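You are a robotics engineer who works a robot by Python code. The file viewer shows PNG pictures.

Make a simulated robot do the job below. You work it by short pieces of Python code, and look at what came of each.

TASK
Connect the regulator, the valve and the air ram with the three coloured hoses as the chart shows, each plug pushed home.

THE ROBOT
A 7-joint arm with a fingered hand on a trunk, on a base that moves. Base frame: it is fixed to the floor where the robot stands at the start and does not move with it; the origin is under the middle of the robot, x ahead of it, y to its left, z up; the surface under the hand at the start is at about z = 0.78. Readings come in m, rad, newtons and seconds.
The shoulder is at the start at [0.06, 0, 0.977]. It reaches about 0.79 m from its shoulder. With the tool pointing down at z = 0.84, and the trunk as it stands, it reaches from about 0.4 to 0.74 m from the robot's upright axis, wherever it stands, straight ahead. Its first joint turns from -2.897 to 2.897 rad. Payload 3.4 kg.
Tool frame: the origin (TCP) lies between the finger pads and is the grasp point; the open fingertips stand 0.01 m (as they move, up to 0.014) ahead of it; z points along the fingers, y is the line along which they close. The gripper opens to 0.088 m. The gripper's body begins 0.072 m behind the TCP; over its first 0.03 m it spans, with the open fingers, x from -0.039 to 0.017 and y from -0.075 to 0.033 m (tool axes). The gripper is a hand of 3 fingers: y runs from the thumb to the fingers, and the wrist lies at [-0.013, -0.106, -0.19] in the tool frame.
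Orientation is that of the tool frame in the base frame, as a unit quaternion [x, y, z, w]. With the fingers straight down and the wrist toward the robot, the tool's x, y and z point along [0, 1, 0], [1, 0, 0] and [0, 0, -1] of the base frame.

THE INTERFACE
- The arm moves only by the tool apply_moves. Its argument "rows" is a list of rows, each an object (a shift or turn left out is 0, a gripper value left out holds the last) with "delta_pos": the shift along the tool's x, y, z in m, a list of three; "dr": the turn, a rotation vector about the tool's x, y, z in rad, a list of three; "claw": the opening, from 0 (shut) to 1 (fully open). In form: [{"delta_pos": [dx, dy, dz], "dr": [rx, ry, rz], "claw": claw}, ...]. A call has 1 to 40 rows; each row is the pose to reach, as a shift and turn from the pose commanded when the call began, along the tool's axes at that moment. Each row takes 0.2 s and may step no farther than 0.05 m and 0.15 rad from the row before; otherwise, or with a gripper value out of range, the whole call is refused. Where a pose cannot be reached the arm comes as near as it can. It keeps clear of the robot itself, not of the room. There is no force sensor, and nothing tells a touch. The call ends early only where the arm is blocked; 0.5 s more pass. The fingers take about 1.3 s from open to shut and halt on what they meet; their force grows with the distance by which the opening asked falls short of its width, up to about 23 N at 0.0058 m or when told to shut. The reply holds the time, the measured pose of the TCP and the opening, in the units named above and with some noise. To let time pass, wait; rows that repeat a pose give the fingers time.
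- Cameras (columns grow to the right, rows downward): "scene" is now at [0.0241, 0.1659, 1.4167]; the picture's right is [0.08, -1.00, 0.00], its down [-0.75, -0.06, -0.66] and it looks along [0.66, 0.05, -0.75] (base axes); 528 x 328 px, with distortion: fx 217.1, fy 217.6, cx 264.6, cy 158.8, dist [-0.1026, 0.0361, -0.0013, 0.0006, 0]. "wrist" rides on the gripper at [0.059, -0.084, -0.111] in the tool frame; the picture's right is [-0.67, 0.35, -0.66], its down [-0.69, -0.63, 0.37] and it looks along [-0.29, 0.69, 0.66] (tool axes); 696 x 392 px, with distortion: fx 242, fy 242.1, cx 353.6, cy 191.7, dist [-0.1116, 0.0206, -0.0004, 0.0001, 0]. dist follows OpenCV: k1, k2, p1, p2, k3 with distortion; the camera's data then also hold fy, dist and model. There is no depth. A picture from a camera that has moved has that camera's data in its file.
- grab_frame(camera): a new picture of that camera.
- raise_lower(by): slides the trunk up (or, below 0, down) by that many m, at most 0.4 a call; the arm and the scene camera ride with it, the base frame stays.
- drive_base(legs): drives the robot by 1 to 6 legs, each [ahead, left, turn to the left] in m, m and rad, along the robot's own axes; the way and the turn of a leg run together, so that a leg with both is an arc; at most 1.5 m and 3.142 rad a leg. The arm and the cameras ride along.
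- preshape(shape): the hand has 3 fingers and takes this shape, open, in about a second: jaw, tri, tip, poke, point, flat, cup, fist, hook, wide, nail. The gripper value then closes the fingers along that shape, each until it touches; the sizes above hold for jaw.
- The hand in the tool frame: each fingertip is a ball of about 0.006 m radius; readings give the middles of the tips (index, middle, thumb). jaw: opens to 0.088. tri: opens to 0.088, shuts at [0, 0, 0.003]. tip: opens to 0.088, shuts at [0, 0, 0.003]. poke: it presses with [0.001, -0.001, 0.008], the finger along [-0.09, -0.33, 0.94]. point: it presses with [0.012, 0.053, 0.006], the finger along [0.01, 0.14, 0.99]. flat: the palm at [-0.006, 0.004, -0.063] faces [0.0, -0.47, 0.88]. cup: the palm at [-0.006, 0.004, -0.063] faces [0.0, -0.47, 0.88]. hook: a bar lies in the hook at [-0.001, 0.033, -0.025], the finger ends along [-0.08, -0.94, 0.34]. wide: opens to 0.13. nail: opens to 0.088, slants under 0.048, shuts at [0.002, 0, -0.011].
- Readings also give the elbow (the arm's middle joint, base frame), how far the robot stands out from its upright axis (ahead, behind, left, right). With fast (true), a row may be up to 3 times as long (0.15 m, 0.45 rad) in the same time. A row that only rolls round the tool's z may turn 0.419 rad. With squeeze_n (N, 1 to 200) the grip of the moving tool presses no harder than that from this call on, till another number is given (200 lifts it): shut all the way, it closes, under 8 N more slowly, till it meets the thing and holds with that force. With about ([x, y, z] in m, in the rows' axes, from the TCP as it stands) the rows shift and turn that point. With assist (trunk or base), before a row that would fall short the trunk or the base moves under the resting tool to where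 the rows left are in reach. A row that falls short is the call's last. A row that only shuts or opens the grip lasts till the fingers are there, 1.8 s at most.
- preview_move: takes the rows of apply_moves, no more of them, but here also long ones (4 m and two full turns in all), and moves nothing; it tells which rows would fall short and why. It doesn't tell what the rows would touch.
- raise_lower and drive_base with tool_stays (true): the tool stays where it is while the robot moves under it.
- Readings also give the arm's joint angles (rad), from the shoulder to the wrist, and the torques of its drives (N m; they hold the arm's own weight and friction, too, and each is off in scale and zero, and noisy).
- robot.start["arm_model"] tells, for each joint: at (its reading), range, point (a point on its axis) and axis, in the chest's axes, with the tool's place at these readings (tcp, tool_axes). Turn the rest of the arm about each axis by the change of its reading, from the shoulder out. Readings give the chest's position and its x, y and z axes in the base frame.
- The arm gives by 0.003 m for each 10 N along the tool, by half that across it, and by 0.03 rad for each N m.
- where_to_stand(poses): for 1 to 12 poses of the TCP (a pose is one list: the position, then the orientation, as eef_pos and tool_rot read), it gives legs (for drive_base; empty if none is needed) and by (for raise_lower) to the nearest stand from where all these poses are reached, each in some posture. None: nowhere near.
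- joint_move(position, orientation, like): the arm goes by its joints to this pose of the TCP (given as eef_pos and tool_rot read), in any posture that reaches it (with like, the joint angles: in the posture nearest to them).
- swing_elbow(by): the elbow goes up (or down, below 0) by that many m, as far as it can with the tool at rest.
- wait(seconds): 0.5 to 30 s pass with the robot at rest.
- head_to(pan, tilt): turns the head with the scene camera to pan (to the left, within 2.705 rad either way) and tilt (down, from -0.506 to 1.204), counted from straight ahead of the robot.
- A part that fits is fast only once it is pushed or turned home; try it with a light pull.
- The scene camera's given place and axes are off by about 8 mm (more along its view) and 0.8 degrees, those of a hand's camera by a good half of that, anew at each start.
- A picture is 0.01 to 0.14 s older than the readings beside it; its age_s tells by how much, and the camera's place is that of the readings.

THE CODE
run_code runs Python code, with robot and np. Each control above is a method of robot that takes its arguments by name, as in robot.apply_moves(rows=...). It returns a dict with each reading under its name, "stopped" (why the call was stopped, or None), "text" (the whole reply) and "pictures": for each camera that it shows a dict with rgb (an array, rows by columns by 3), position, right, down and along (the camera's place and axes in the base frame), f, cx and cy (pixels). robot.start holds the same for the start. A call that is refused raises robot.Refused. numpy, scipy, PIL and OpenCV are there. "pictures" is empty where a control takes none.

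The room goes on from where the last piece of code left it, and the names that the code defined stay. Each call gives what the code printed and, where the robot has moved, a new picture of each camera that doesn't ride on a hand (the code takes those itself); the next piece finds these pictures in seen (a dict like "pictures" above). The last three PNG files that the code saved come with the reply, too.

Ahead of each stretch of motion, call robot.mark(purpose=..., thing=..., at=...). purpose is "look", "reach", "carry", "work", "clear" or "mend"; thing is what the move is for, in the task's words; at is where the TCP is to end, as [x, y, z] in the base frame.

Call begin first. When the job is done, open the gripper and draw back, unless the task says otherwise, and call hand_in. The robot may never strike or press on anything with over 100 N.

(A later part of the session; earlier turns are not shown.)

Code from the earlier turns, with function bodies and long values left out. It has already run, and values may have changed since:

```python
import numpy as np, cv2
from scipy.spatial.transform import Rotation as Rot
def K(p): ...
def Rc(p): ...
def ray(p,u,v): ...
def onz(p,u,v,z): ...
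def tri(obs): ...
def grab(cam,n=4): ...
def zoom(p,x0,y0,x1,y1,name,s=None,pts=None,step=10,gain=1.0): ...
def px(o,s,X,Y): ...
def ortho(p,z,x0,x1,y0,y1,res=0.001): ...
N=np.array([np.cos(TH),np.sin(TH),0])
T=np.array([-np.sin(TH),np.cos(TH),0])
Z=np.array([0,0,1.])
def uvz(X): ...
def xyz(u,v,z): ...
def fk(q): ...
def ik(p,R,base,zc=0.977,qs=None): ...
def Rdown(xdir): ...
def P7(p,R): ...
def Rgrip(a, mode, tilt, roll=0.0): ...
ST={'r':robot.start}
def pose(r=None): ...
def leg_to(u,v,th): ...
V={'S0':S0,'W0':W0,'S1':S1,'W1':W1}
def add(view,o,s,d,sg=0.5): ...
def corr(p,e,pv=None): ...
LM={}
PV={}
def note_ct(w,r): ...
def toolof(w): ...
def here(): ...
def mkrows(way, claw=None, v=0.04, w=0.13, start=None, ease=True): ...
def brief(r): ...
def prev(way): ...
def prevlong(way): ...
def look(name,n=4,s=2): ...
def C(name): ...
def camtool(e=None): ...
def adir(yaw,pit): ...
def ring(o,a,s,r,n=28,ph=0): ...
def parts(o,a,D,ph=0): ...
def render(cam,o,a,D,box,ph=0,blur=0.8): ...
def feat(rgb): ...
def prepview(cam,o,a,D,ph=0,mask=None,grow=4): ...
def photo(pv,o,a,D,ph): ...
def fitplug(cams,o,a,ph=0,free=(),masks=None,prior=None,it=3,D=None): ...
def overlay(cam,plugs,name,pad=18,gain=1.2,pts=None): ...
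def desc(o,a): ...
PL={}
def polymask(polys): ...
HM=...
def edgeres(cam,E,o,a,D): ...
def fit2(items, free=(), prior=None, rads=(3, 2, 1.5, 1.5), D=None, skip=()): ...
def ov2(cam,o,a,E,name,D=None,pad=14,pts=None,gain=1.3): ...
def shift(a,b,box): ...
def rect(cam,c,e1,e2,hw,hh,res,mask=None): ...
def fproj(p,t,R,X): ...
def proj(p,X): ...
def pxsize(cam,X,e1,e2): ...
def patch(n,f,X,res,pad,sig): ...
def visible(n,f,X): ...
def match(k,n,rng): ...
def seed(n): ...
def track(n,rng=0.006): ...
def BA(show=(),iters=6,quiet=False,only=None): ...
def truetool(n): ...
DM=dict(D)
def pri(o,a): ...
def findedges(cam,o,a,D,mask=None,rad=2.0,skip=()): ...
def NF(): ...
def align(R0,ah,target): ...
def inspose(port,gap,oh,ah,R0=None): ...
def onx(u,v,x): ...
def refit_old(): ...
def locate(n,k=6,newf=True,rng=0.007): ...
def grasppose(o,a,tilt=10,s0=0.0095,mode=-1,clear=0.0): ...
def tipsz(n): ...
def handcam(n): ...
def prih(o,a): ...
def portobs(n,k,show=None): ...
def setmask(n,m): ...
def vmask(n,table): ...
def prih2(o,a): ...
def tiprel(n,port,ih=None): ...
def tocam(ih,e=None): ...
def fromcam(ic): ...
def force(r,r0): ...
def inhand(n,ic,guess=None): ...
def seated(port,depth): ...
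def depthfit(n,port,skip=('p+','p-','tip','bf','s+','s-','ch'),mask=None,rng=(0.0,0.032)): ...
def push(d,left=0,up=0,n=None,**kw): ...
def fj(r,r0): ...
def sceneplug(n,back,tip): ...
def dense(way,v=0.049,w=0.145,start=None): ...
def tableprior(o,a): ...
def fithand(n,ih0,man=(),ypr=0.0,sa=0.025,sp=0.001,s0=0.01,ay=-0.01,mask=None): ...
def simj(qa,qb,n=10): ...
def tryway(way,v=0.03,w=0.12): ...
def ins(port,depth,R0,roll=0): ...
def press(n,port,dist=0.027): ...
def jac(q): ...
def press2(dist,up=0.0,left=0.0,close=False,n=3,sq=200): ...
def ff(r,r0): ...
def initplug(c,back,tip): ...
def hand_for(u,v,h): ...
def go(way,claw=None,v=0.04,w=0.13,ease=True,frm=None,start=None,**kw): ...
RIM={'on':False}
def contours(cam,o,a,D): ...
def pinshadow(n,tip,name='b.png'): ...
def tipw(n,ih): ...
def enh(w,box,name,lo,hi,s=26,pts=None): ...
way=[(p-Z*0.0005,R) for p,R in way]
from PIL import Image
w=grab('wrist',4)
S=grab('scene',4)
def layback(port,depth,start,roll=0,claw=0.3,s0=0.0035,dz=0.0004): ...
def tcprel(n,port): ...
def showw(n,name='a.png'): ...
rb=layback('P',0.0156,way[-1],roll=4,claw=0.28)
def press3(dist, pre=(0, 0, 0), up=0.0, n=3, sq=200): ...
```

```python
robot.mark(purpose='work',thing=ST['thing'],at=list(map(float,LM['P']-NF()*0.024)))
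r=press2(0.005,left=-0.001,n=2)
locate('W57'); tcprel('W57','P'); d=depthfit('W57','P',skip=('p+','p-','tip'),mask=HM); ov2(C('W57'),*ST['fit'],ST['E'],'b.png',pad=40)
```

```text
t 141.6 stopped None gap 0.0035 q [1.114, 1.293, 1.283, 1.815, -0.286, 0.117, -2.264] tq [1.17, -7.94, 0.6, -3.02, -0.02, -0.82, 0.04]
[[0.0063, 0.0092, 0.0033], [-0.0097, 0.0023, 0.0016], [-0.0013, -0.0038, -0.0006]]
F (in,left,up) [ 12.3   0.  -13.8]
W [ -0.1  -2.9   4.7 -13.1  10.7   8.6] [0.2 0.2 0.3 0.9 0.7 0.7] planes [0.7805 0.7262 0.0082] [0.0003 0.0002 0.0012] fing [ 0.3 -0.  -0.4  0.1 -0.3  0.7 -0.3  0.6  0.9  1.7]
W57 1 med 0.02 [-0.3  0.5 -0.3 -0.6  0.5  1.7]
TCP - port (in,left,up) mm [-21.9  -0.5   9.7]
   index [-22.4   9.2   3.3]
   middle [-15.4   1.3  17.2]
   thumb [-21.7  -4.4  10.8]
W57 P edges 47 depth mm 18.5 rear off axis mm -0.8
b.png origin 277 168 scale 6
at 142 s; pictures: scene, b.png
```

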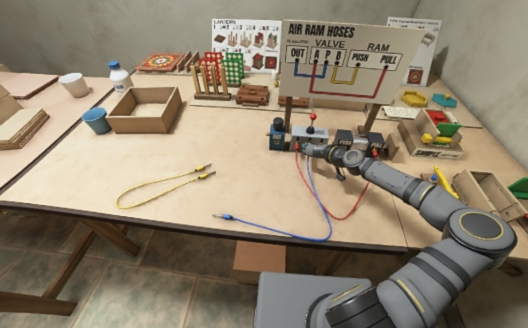

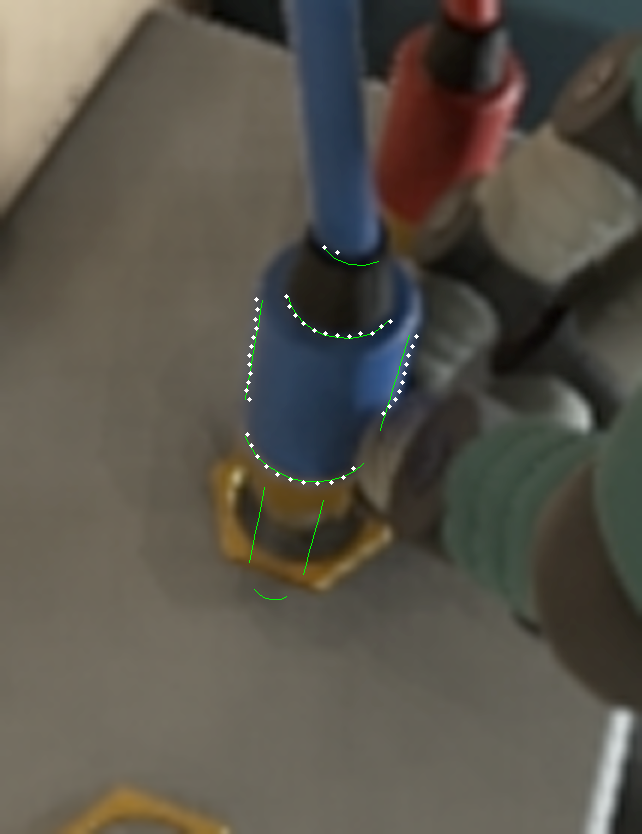

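```python
print(DM)
def shift(seq,**kw):
    # seq: list of ((in,left,up) m, claw or None), relative to the commanded pose
    p,R=here(); rows=[]
    for d,c in seq:
        row={'delta_pos':list(map(float,R.T@(NF()*d[0]+T*d[1]+Z*d[2])))}
        if c is not None: row['claw']=float(c)
        rows.append(row)
    r=robot.apply_moves(rows=rows,**kw); ST['r']=r; ST.pop('tgt',None); brief(r); print(r['fingertips']); return r
robot.mark(purpose='mend',thing=ST['thing'],at=list(map(float,LM['P']-NF()*0.0487+Z*0.002)))
rb=shift([((-0.002,0.0005,0.002),0.28),((-0.005,0.001,0.002),0.28),((-0.012,0.0012,0.001),0.28),((-0.022,0.0012,-0.0003),0.28),((-0.0303,0.0012,-0.0013),0.26)],squeeze_n=12)
locate('W58'); tcprel('W58','P'); d=depthfit('W58','P',skip=('p+','p-','tip'),mask=HM); ov2(C('W58'),*ST['fit'],ST['E'],'b.png',pad=40)
```

```text
{'lc': np.float64(0.008277036807109792), 'rh': 0.0031, 'rc1': np.float64(0.0049250137655001665), 'lb': np.float64(0.02187698328305995), 'rb': np.float64(0.00701235557474509), 'rf': np.float64(0.007085831241560231), 'L': np.float64(0.058200935351070335), 'rp': 0.0033, 'rr': 0.0072}
t 144.0 stopped None gap 0.0244 q [1.197, 1.279, 1.288, 1.939, -0.302, 0.072, -2.264] tq [0.62, -8.92, 6.15, -0.63, 0.13, -0.35, 0.06]
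[[0.005, 0.0174, 0.0028], [-0.0085, 0.0177, 0.003], [0.0003, -0.0182, 0.0019]]
W [ -0.1  -2.9   4.7 -13.1  10.7   8.7] [0.2 0.2 0.3 0.9 0.7 0.7] planes [0.7805 0.7262 0.0082] [0.0003 0.0002 0.0012] fing [ 0.3 -0.  -0.4  0.1 -0.3  0.7 -0.3  0.6  0.9  1.7]
W58 1 med 0.01 [ 0.1 -0.  -0.3 -0.7  1.  -0.2]
TCP - port (in,left,up) mm [-47.5  -2.3   4. ]
   index [-47.8  15.4  -0.5]
   middle [-40.4  14.9  10.8]
   thumb [-46.  -20.4   1.5]
W58 P edges 29 depth mm 18.3 rear off axis mm -0.7
b.png origin 282 195 scale 6
at 144 s; pictures: scene, b.png
```

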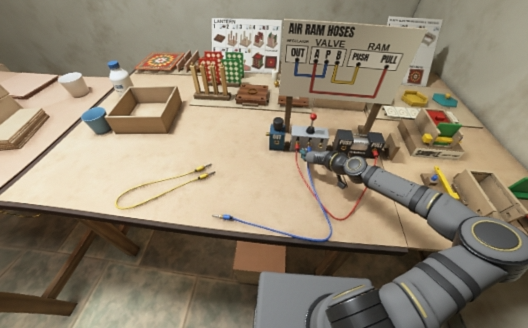

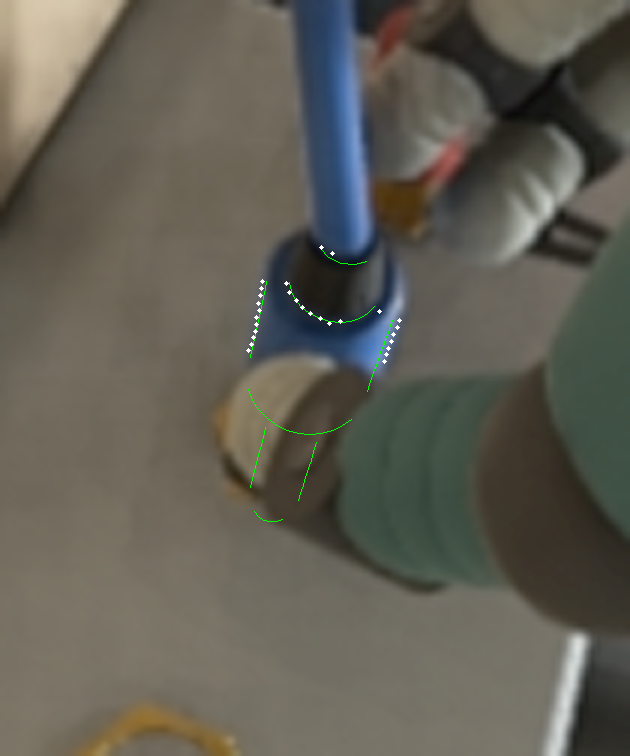

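```python
robot.mark(purpose='work',thing=ST['thing'],at=list(map(float,LM['P']-NF()*0.0485+Z*0.0015)))
d0=(-0.001,0.0015,-0.0025)
r=shift([(d0,0.2),(d0,0.0)],squeeze_n=14); ff(r,rb)
locate('W59'); tcprel('W59','P'); d=depthfit('W59','P',skip=('p+','p-','tip'),mask=HM); ov2(C('W59'),*ST['fit'],ST['E'],'b.png',pad=40)
```

```text
t 146.0 stopped None gap 0.0029 q [1.194, 1.286, 1.281, 1.946, -0.305, 0.059, -2.265] tq [1.68, -8.81, 5.42, -2.4, 0.06, -0.69, -0.03]
[[0.0075, 0.0034, 0.0038], [-0.01, 0.0079, 0.0019], [0.0004, -0.0101, 0.0025]]
F (in,left,up) [ 3.4 -1.7 -1.8]
W [ -0.1  -2.9   4.7 -13.1  10.8   8.6] [0.2 0.2 0.3 0.9 0.7 0.7] planes [0.7805 0.7262 0.0082] [0.0003 0.0002 0.0012] fing [ 0.3 -0.  -0.4  0.1 -0.3  0.7 -0.3  0.6  0.9  1.7]
W59 1 med 0.02 [-0.2  0.1  0.6  1.  -1.6  0.8]
TCP - port (in,left,up) mm [-49.8   0.    0.5]
   index [-50.5   4.   -7.7]
   middle [-42.9   7.4   8.5]
   thumb [-47.8  -9.9  -1.9]
W59 P edges 4 depth mm 11.9 rear off axis mm -1.4
b.png origin 285 196 scale 6
at 146 s; pictures: scene, b.png
```

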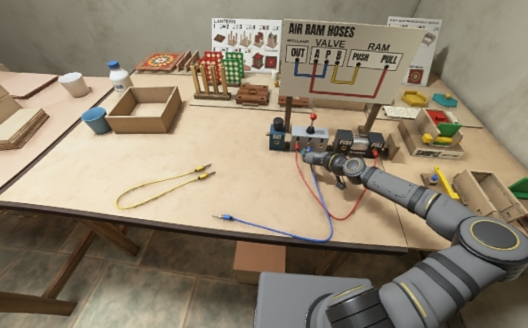

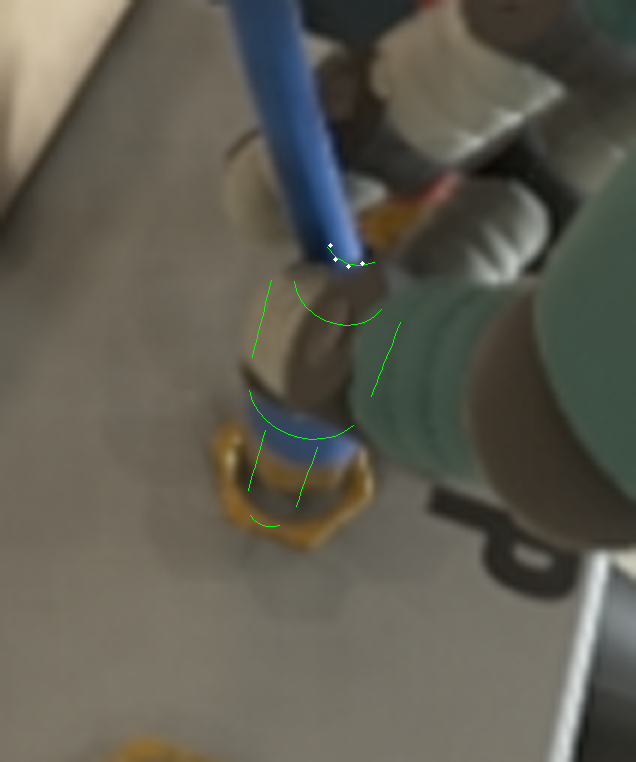

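```python
robot.mark(purpose='work',thing=ST['thing'],at=list(map(float,LM['P']-NF()*0.036+Z*0.002)))
r=press2(0.018,up=-0.0003,n=4,sq=200)
locate('W60'); tcprel('W60','P'); zoom(V['W60'],270,170,400,340,'b.png',pts=np.array([proj(C('W60'),LM['P'])]))
```

```text
t 147.6 stopped None gap 0.0001 q [1.155, 1.295, 1.278, 1.887, -0.307, 0.086, -2.258] tq [0.6, -10.51, 8.15, -5.46, -0.09, -2.42, -0.2]
[[0.0063, 0.004, 0.0041], [-0.0084, 0.0087, 0.0033], [-0.0012, -0.0076, 0.0022]]
F (in,left,up) [15.9  1.1 -0. ]
W [ -0.1  -2.9   4.7 -13.1  10.8   8.6] [0.2 0.2 0.3 0.9 0.7 0.7] planes [0.7805 0.7262 0.0082] [0.0003 0.0002 0.0012] fing [ 0.3 -0.  -0.4  0.1 -0.3  0.7 -0.3  0.6  0.9  1.7]
W60 1 med 0.01 [-0.1  0.2 -0.  -0.1 -0.   0.8]
TCP - port (in,left,up) mm [-39.3   1.    0.8]
   index [-39.3   5.5  -6.4]
   middle [-32.1   9.3   6.8]
   thumb [-36.8  -6.6   0.1]
b.png origin 270 170 scale 5
at 148 s; pictures: scene, b.png
```

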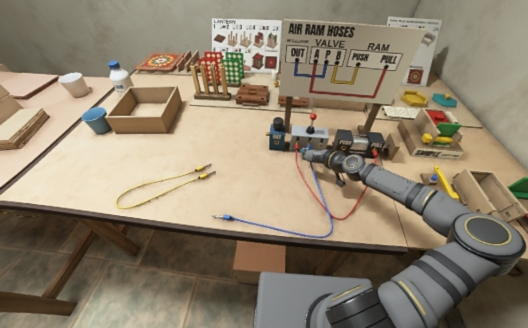

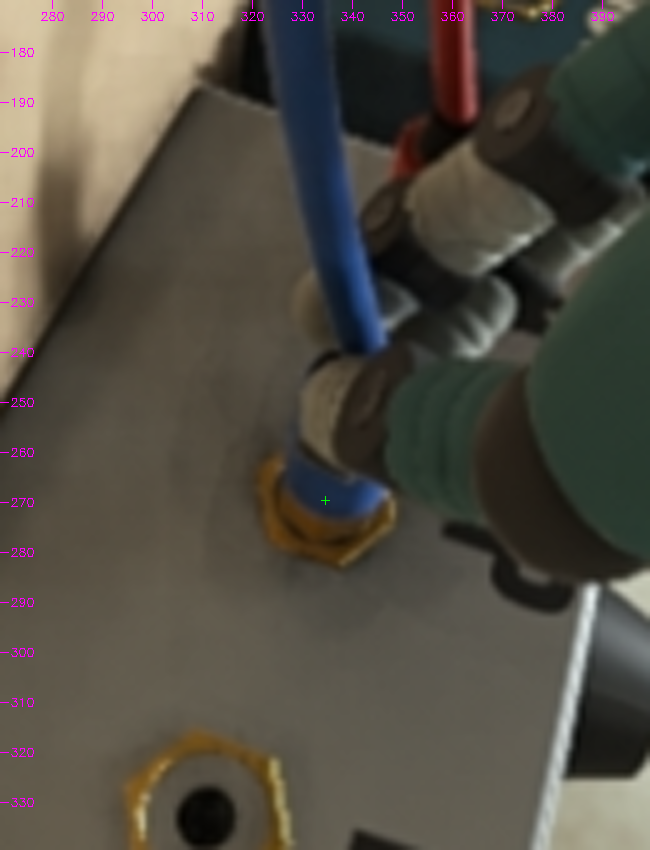

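```python
r=press2(0.003,n=1,sq=200)
locate('W61'); tcprel('W61','P')
robot.mark(purpose='clear',thing=ST['thing'],at=list(map(float,LM['P']-NF()*0.045+Z*0.003)))
r=shift([((-0.004,0,0),0.15),((-0.009,0,0.0005),0.3),((-0.012,0,0.002),0.34)],squeeze_n=12)
locate('W62'); tcprel('W62','P'); d=depthfit('W62','P',skip=('p+','p-','tip'),mask=HM); ov2(C('W62'),*ST['fit'],ST['E'],'b.png',pad=40)
```

```text
t 148.2 stopped None gap 0.0001 q [1.148, 1.295, 1.276, 1.88, -0.307, 0.089, -2.255] tq [-0.69, -10.62, 9.7, -7.41, -0.19, -3.33, -0.38]
[[0.0063, 0.004, 0.0041], [-0.0084, 0.0087, 0.0033], [-0.0012, -0.0076, 0.0022]]
F (in,left,up) [25.8  4.4 -0.6]
W [ -0.1  -2.9   4.7 -13.1  10.8   8.6] [0.2 0.2 0.3 0.9 0.7 0.7] planes [0.7805 0.7263 0.0082] [0.0003 0.0002 0.0012] fing [ 0.3 -0.  -0.4  0.1 -0.3  0.7 -0.3  0.6  0.9  1.7]
W61 1 med 0.01 [-0.2  0.3  0.  -0.1 -0.1  1.1]
TCP - port (in,left,up) mm [-37.7   1.2   1. ]
   index [-37.7   5.7  -6.2]
   middle [-30.5   9.6   6.9]
   thumb [-35.2  -6.3   0.3]
t 149.3 stopped None gap 0.0317 q [1.169, 1.29, 1.281, 1.906, -0.311, 0.077, -2.255] tq [0.38, -9.33, 6.21, -0.99, 0.19, -0.26, 0.05]
[[0.005, 0.022, 0.0028], [-0.0094, 0.0231, 0.0028], [-0.0007, -0.0235, 0.0023]]
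W [ -0.1  -2.9   4.7 -13.1  10.8   8.6] [0.2 0.2 0.3 0.9 0.7 0.7] planes [0.7805 0.7263 0.0082] [0.0003 0.0002 0.0012] fing [ 0.3 -0.  -0.4  0.1 -0.3  0.7 -0.3  0.6  0.9  1.7]
W62 1 med 0.02 [ 0.  -0.1  0.4  0.9 -1.2 -0.4]
TCP - port (in,left,up) mm [-41.1  -0.3   1.7]
   index [-41.4  22.   -2.4]
   middle [-33.8  22.3   9.8]
   thumb [-38.7 -23.7  -0.6]
W62 P edges 28 depth mm 26.2 rear off axis mm -0.0
b.png origin 285 201 scale 6
at 149 s; pictures: scene, b.png
```

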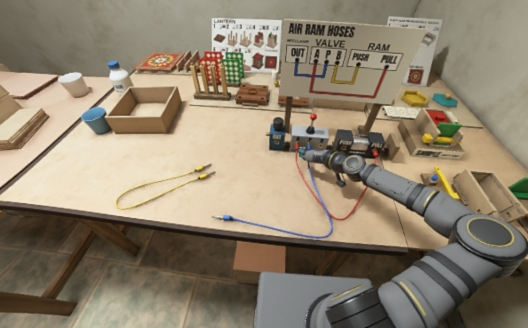

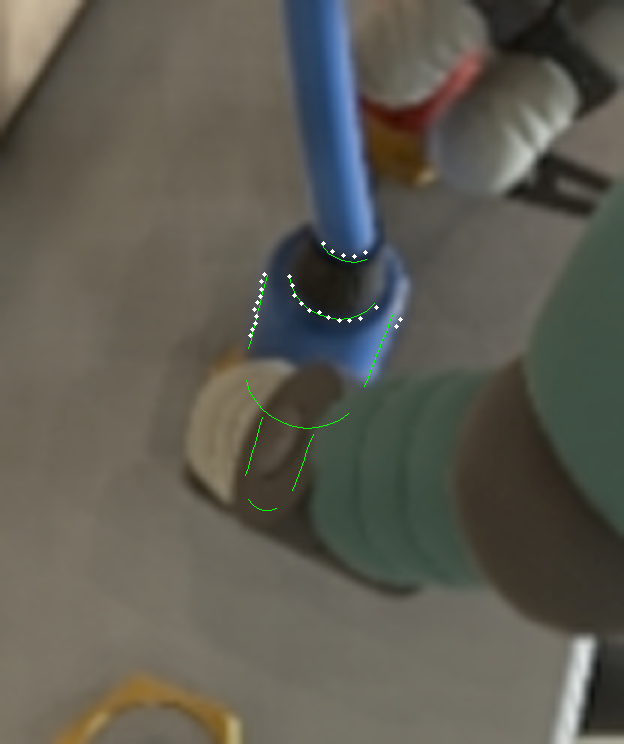

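```python
ims=[]
for n in ('W59','W60','W61'):
    c=C(n); u0,v0=proj(c,LM['P']); x0,y0=int(u0-25),int(v0-25); s=10
    im=cv2.resize(V[n]['rgb'][y0:y0+50,x0:x0+50],None,fx=s,fy=s,interpolation=cv2.INTER_CUBIC); im=(255*(im/255.)**(1/1.5)).astype(np.uint8); im2=im.copy()
    for dd,col in ((0.0184,(255,0,0)),(0.028,(0,255,0))):
        cs=contours(c,*seated('P',dd),DM)
        cv2.polylines(im2,[((proj(c,cs['bf'])-[x0,y0]+.5)*s).astype(np.int32)],False,col,1)
    ims.append(np.vstack([im,im2]))
Image.fromarray(np.hstack(ims)).save('a.png')
```

```text
at 149 s; pictures: a.png
```

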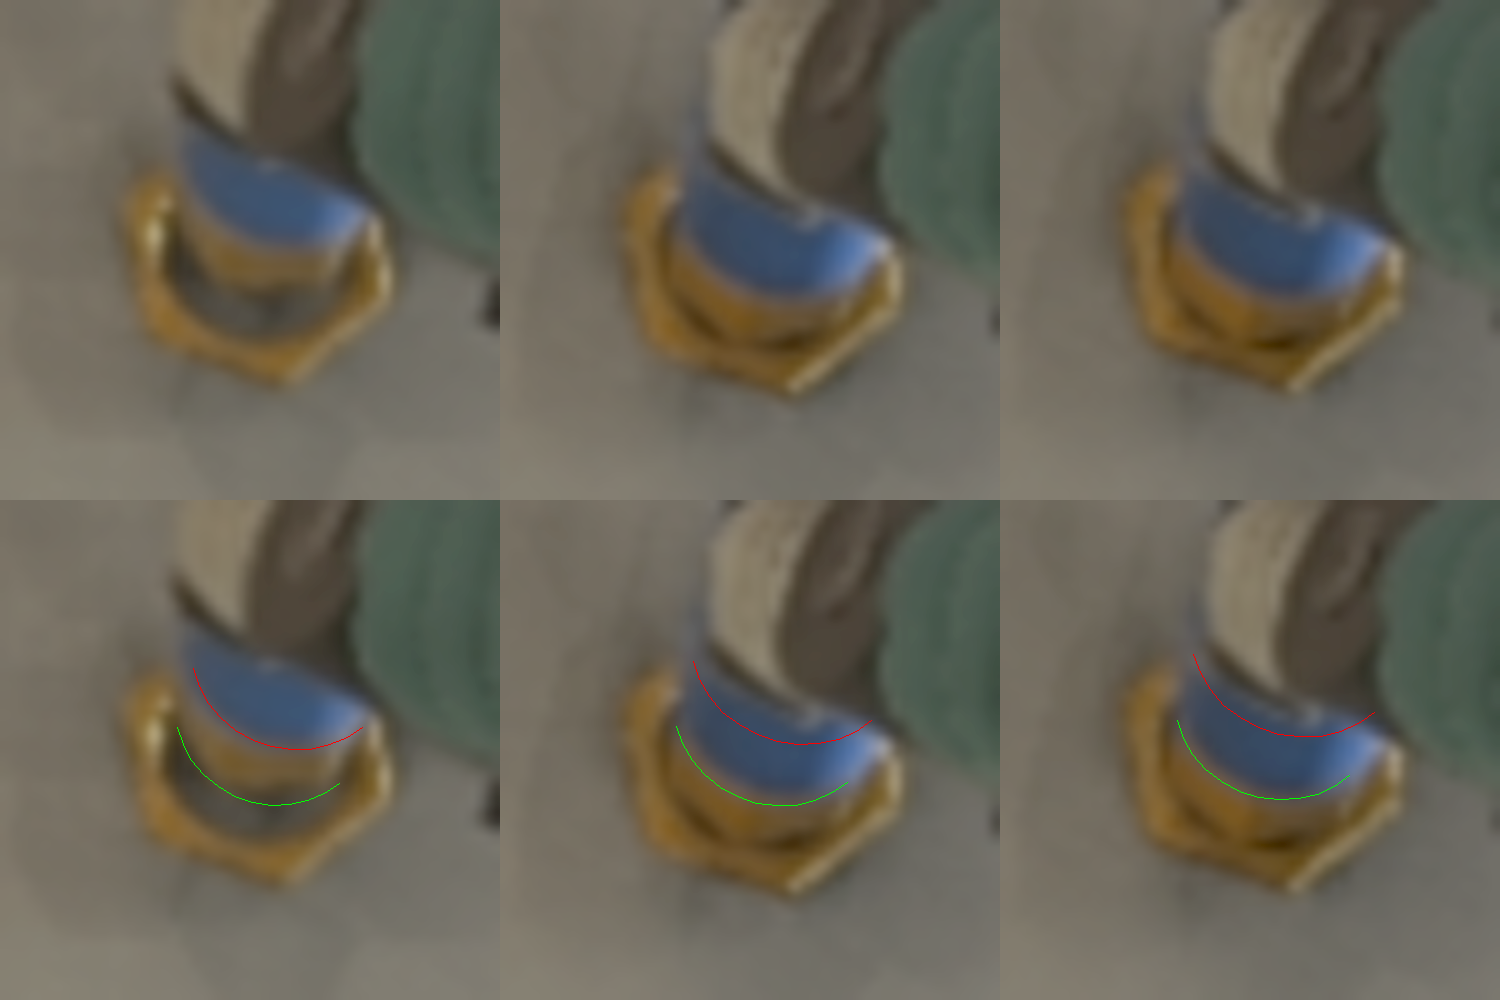

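```python
S=grab('scene',8); V['S7']=S; PV['S7']=PV['S1'].copy()
zoom(S,200,200,260,235,'a.png',step=5)
zoom(S,200,130,400,260,'b.png',step=20)
print(PL)
```

```text
a.png origin 200 200 scale 23
b.png origin 200 130 scale 7
{'r1': (array([ 0.6984, -0.2571,  0.7908]), array([ 0.2122, -0.9751, -0.0643])), 'r2': (array([ 0.656 , -0.1891,  0.7888]), array([ 0.6554, -0.7547, -0.0292])), 'b1': (array([0.4706, 0.0727, 0.789 ]), array([-0.3572,  0.9339, -0.0153])), 'b2': (array([0.4399, 0.0425, 0.7896]), array([-0.3518,  0.9359, -0.0177])), 'y1': (array([0.5307, 0.2644, 0.7895]), array([ 0.8732, -0.4861, -0.0347])), 'y2': (array([0.5098, 0.2294, 0.7895]), array([ 0.8351, -0.5491, -0.0346]))}
at 149 s; pictures: a.png, b.png
```

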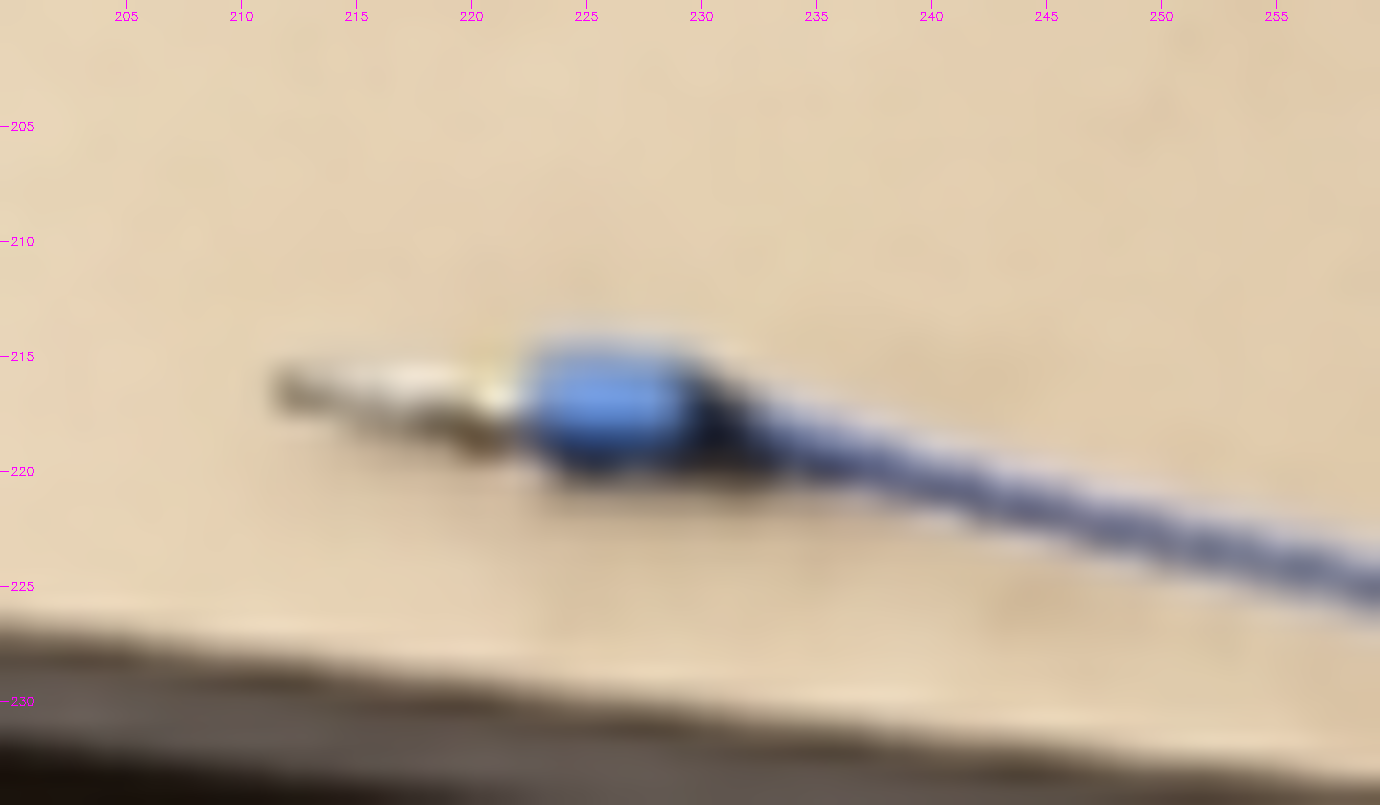

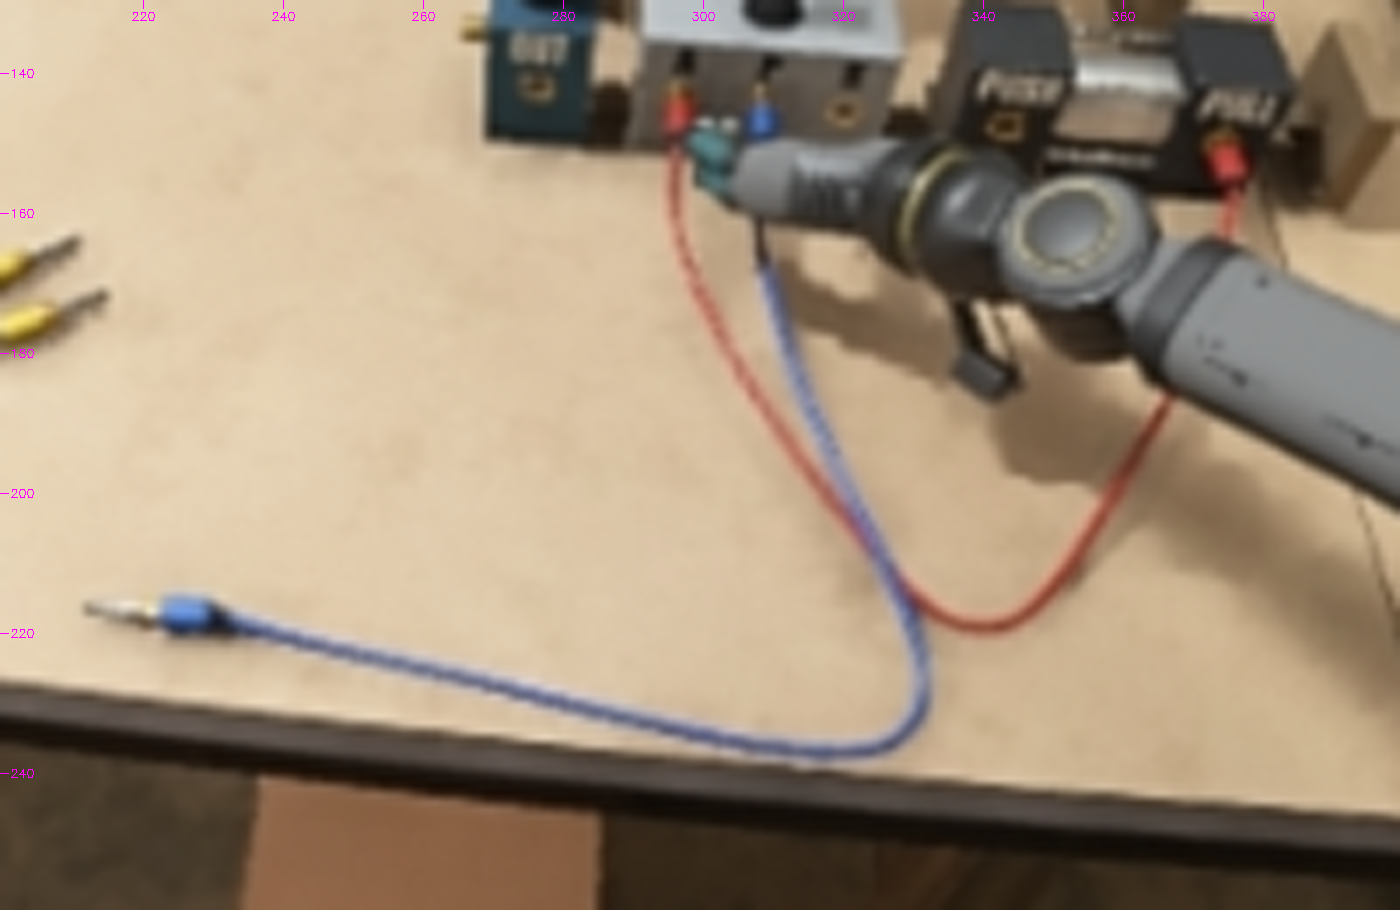

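```python
o,a=sceneplug('S7',(233.3,218.3),(211.7,216.2)); PL['b2']=(o,a)
g,Rg=grasppose(o,a,s0=0.0095,clear=0.001)
p0,R0=truetool('W62')
w1=(p0+Z*0.035-N*0.012,Rgrip(N,-1,44,2))
w2=(xyz(0.63,-0.37,0.91),Rgrip(Rot.from_rotvec(Z*np.radians(5)).apply(N),-1,22))
w3=(xyz(0.52,-0.25,0.90),Rgrip(Rot.from_rotvec(Z*np.radians(48)).apply(N),-1,12))
w4=(g+Z*0.06,Rg)
print(tryway([w1,w2,w3,w4],v=0.04,w=0.13))
prevlong([w1,w2,w3,w4,(g,Rg)])
robot.mark(purpose='clear',thing=ST['thing'],at=list(map(float,w1[0])))
r=go([w1],claw=0.34,v=0.02,w=0.1,frm='W62')
locate('W63'); d=depthfit('W63','P',skip=('p+','p-','tip'),mask=HM); ov2(C('W63'),*ST['fit'],ST['E'],'b.png',pad=50); showw('W63')
```

```text
len 0.07057804127713128
o [ 0.4129 -0.1431  0.7894] yaw 89.4 pitch -1.9
(17, 'every row is in reach')
every row is in reach
fingertips at the last pose, as now bent (base frame): [[0.412, 0.037, 0.786], [0.407, 0.05, 0.788], [0.452, 0.06, 0.788]]
t 150.5 stopped None gap 0.031 q [1.098, 0.988, 1.265, 1.819, -0.161, 0.34, -2.014] tq [-0.13, -9.24, 5.07, -2.89, 0.37, -0.22, 0.12]
3 rows; tips [[0.0051, 0.0211, 0.004], [-0.0094, 0.021, 0.0032], [0.0001, -0.0216, 0.0017]]
W [ -0.1  -2.9   4.7 -13.   10.7   8.6] [0.2 0.2 0.3 0.9 0.6 0.7] planes [0.7805 0.7263 0.0082] [0.0003 0.0002 0.0012] fing [ 0.3 -0.  -0.4  0.1 -0.3  0.7 -0.3  0.6  0.9  1.7]
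W63 19 med 0.13 [ 0.1  0.5 -1.  -0.9 -2.3  0.8]
true tool [ 0.6742 -0.3915  0.8681] err mm [1.  1.3 0.9] deg [-0.19 -0.25  0.12]
W63 P edges 53 depth mm 28.7 rear off axis mm 0.9
b.png origin 238 191 scale 5
at 151 s; pictures: scene, b.png, a.png
```

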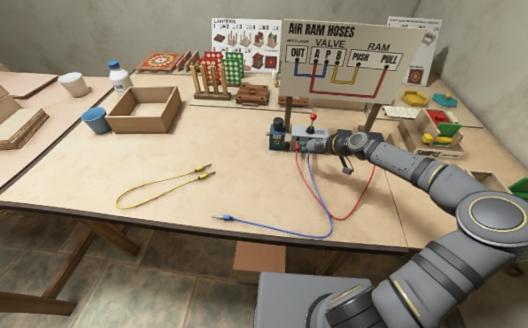

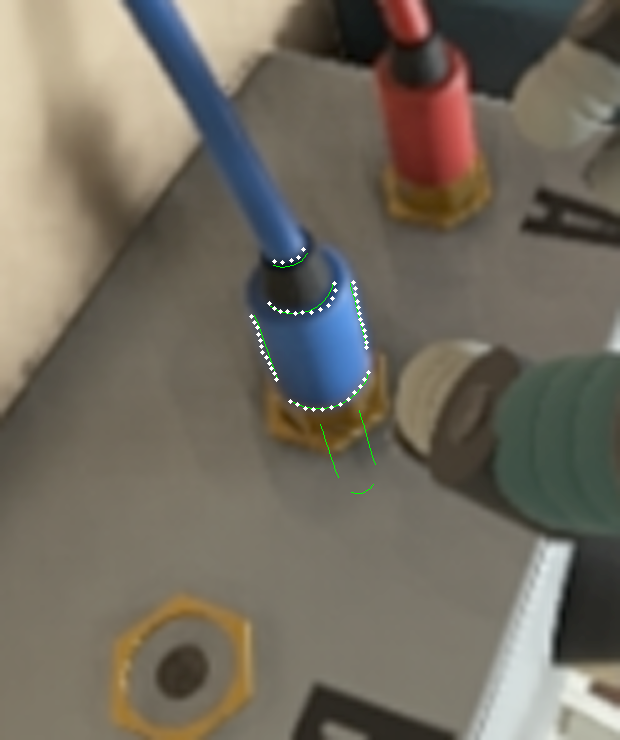

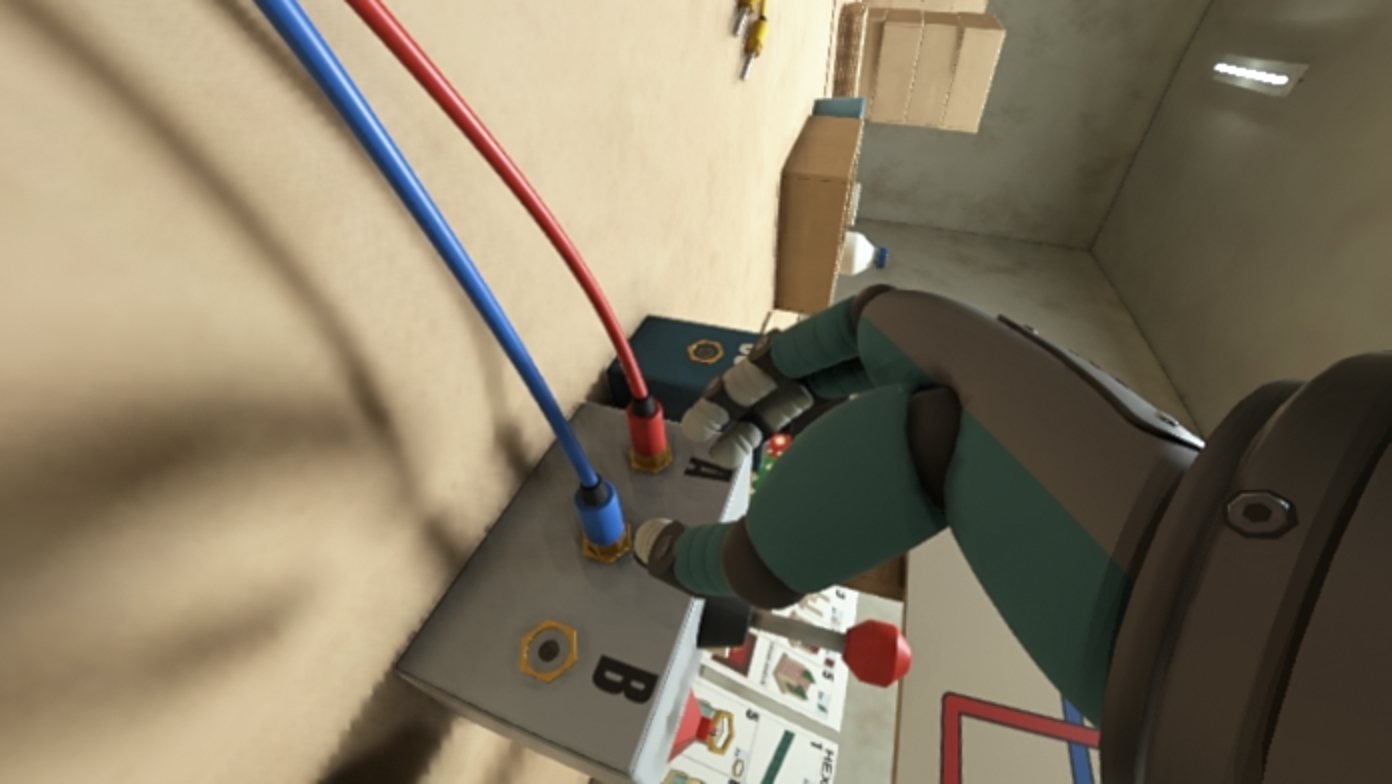

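```python
ST['thing']='blue hose, second plug'
robot.mark(purpose='reach',thing=ST['thing'],at=list(map(float,g)))
r=go([w2,w3,w4],claw=0.34,v=0.04,w=0.13,frm='W63')
locate('W64'); showw('W64')
```

```text
t 154.6 stopped None gap 0.0313 q [0.087, 1.031, 1.201, 1.464, -0.309, 1.449, -2.115] tq [0.74, -11.24, 4.98, -2.23, 0.58, 0.17, 0.09]
15 rows; tips [[0.0051, 0.0211, 0.004], [-0.0094, 0.021, 0.0032], [0.0001, -0.0216, 0.0017]]
W [ -0.1  -2.9   4.7 -12.9  10.7   8.6] [0.2 0.2 0.3 0.9 0.6 0.7] planes [0.7805 0.7263 0.0081] [0.0003 0.0002 0.0012] fing [ 0.3 -0.  -0.4  0.1 -0.3  0.6 -0.3  0.6  0.9  1.7]
W64 6 med 0.02 [-0.3  0.4 -0.8 -0.9 -1.1  0.6]
true tool [ 0.4119 -0.1313  0.8499] err mm [-1.1  2.8 -1.2] deg [-0.08  0.1  -0.2 ]
at 155 s; pictures: scene, a.png
```

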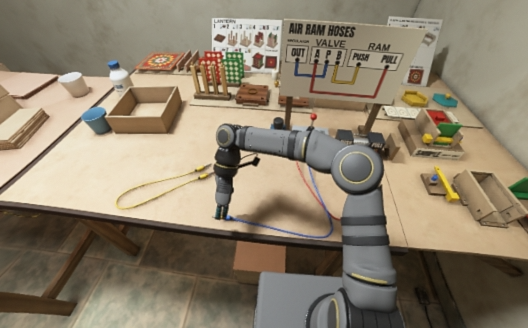

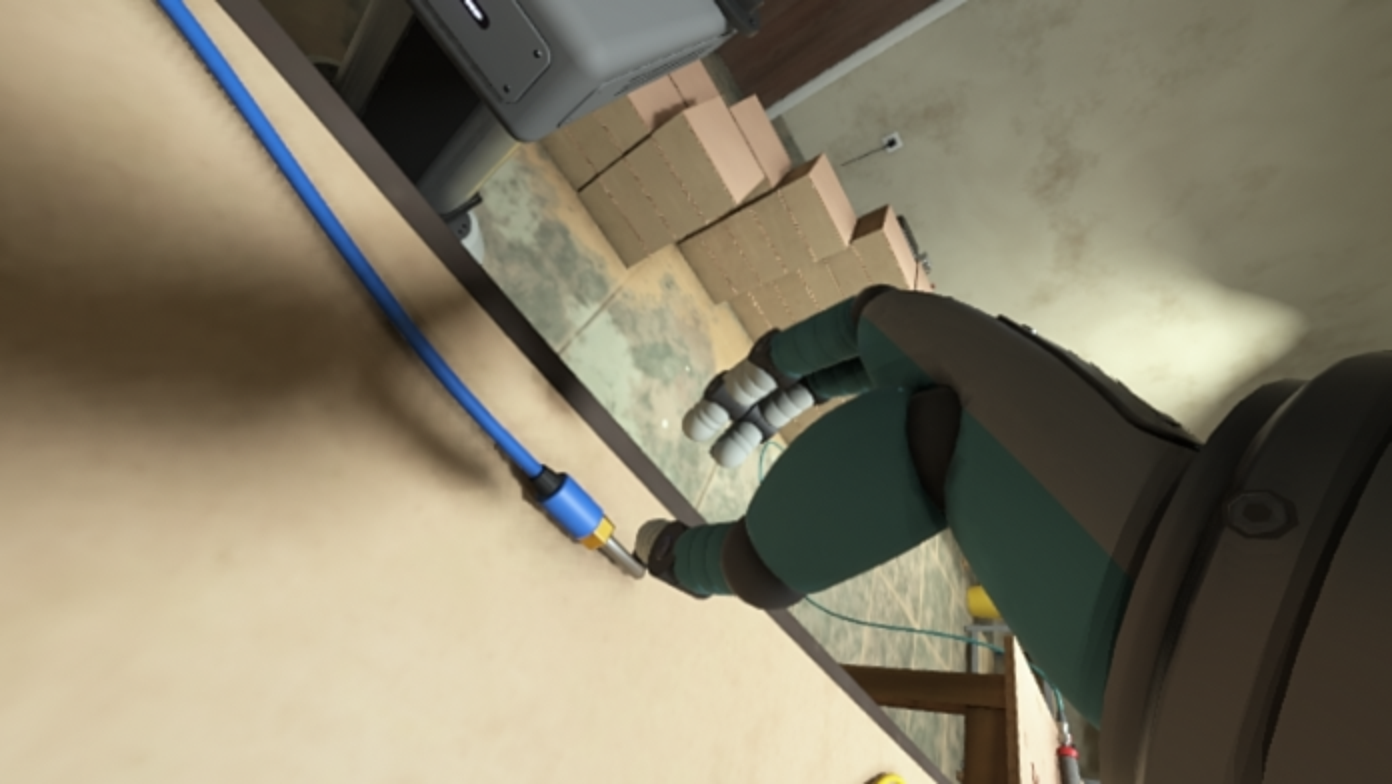

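```python
RIM['on']=True
o,a=sceneplug('W64',(535/2-0.5+1.5,470/2-0.5),(644/2-0.5,573/2-0.5))
O,A,D,Es,s,cov=fit2([(o,a,[(C('W64'),HM)])],prior=tableprior,rads=(4,3,2,1.5))
print(desc(O[0],A[0]),np.sqrt(np.diag(cov)).round(2),len(Es[0][0])); ov2(C('W64'),O[0],A[0],Es[0][0],'a.png')
print(desc(*PL['b2']))
```

```text
len 0.06589897222194632
o [ 0.4129 -0.1419  0.7895] yaw 89.3 pitch -2.0
o [ 0.4142 -0.1427  0.7909] yaw 89.2 pitch -4.4 [0.39 0.17 0.6  0.3  0.49] 67
a.png origin 252 219 scale 10
o [ 0.4129 -0.1431  0.7894] yaw 89.4 pitch -1.9
at 155 s; pictures: a.png
```

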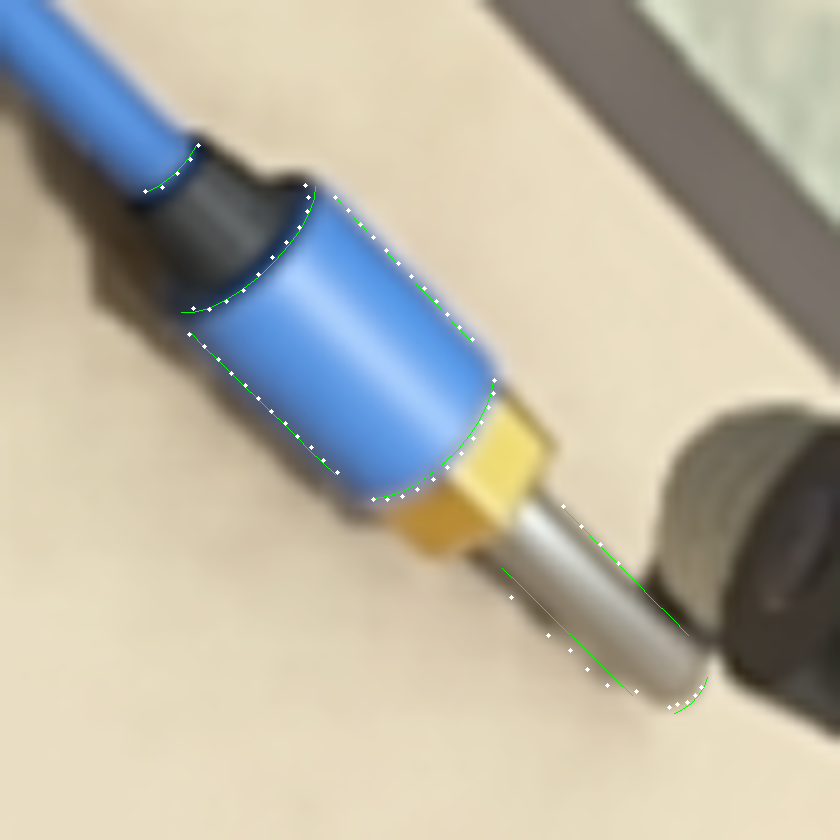

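```python
for sk in (('p+',),('p-',),('p+','p-')):
    O,A,D,Es,s,cov=fit2([(o,a,[(C('W64'),HM)])],prior=tableprior,rads=(4,3,2,1.5),skip=sk); print(sk,desc(O[0],A[0]),np.sqrt(np.diag(cov)).round(2),len(Es[0][0]))
o2=xyz(0.4135,-0.1425,0.7895); a2=Rot.from_rotvec(Z*np.radians(89.3)).apply(N)*np.cos(0.04)-Z*np.sin(0.04)
g,Rg=grasppose(o2,a2,s0=0.010,clear=0.001); print(uvz(g))
robot.mark(purpose='reach',thing=ST['thing'],at=list(map(float,g)))
r=go([(g,Rg)],claw=0.34,v=0.018,w=0.06,frm='W64')
locate('W65'); print(tipsz('W65'))
O,A,D,Es,s,cov=fit2([(o2,a2,[(C('W64'),HM),(C('W65'),HM)])],prior=tableprior,rads=(4,3,2,1.5),skip=('p+','p-')); print(desc(O[0],A[0]),np.sqrt(np.diag(cov)).round(2),[len(e) for e in Es[0]])
p,R=truetool('W65'); IHpre=(R.T@(O[0]-p),R.T@A[0]); print(IHpre)
ov2(C('W65'),O[0],A[0],Es[0][1],'a.png',pad=30)
```

```text
('p+',) o [ 0.4142 -0.1426  0.7907] yaw 89.8 pitch -4.0 [0.38 0.17 0.58 0.33 0.48] 61
('p-',) o [ 0.4141 -0.1427  0.791 ] yaw 88.8 pitch -4.7 [0.4  0.17 0.59 0.4  0.47] 66
('p+', 'p-') o [ 0.4141 -0.1424  0.7903] yaw 90.3 pitch -3.4 [0.39 0.19 0.62 0.42 0.58] 56
[ 0.4136 -0.133   0.7911]
t 155.9 stopped None gap 0.0313 q [0.07, 1.122, 1.121, 1.492, -0.368, 1.349, -2.166] tq [0.63, -11.42, 4.82, -1.97, 0.47, 0.09, 0.08]
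4 rows; tips [[0.0051, 0.0211, 0.004], [-0.0094, 0.021, 0.0032], [0.0001, -0.0216, 0.0017]]
W [ -0.1  -2.9   4.7 -12.9  10.7   8.6] [0.2 0.2 0.3 0.9 0.6 0.7] planes [0.7805 0.7263 0.0081] [0.0003 0.0002 0.0012] fing [ 0.3 -0.  -0.4  0.1 -0.3  0.7 -0.3  0.6  0.9  1.7]
W65 7 med 0.14 [ 0.8 -0.2  0.6  0.4 -0.6 -0.8]
true tool [ 0.4139 -0.1349  0.7916] err mm [ 0.3 -1.9  0.5] deg [ 0.04  0.04 -0.15]
[6.3, 9.6, 9.4]
o [ 0.4138 -0.1422  0.7898] yaw 90.0 pitch -2.8 [0.23 0.12 0.28 0.35 0.41] [56, 33]
(array([0.0075, 0.0001, 0.0005]), array([-0.9748,  0.0149,  0.2227]))
a.png origin 296 192 scale 6
at 156 s; pictures: scene, a.png
```

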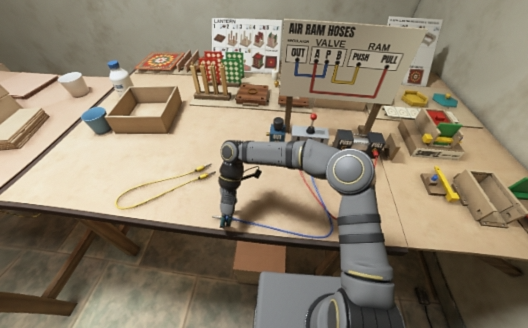

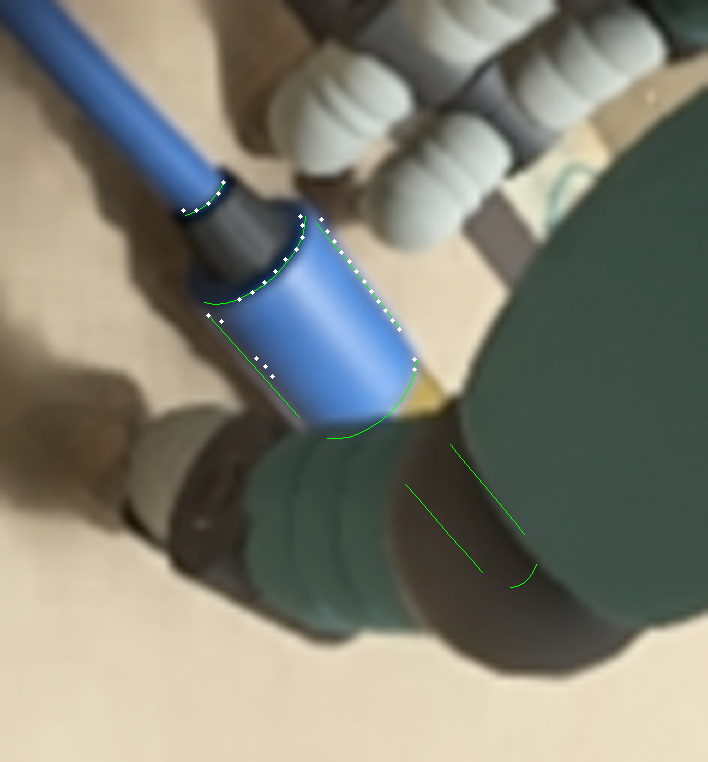

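```python
ob,ab=O[0],A[0]
d0=(0,0.0025,-0.0002)
r=shift([(d0,0.28),(d0,0.0)],squeeze_n=12)
locate('W66'); print(tipsz('W66'))
p,R=truetool('W66'); IHpre=(R.T@(ob-p),R.T@ab); print(IHpre)
f=np.array(r['fingertips']); yc=((f[0,1]*0.64+f[1,1]*0.36)+f[2,1])/2; print('yc',yc)
IH=fithand('W66',IHpre,ypr=yc); IC=tocam(IH)
```

```text
t 157.7 stopped None gap 0.0101 q [0.063, 1.124, 1.121, 1.484, -0.368, 1.349, -2.162] tq [0.24, -10.97, 4.78, -2.18, 0.5, 0.17, 0.07]
[[0.0044, 0.0081, 0.0038], [-0.0095, 0.0083, 0.0036], [0.0002, -0.0146, 0.0031]]
W [ -0.1  -2.9   4.7 -12.9  10.7   8.6] [0.2 0.2 0.3 0.9 0.6 0.7] planes [0.7805 0.7263 0.0081] [0.0003 0.0002 0.0012] fing [ 0.3 -0.  -0.4  0.1 -0.3  0.7 -0.3  0.6  0.9  1.7]
W66 8 med 0.17 [ 0.3 -0.4  0.3 -0.3 -0.1  0.1]
[6.7, 9.3, 8.1]
(array([ 0.0099, -0.0004,  0.0002]), array([-0.9748,  0.0152,  0.2224]))
yc -0.003214
[ 0.0106 -0.0038 -0.0001] [-0.9777  0.0314  0.2078] tip [-0.0463 -0.002   0.012 ] [0.52 0.65 0.86 1.05 1.64]
a.png origin 306 209 scale 8
at 158 s; pictures: scene, a.png
```

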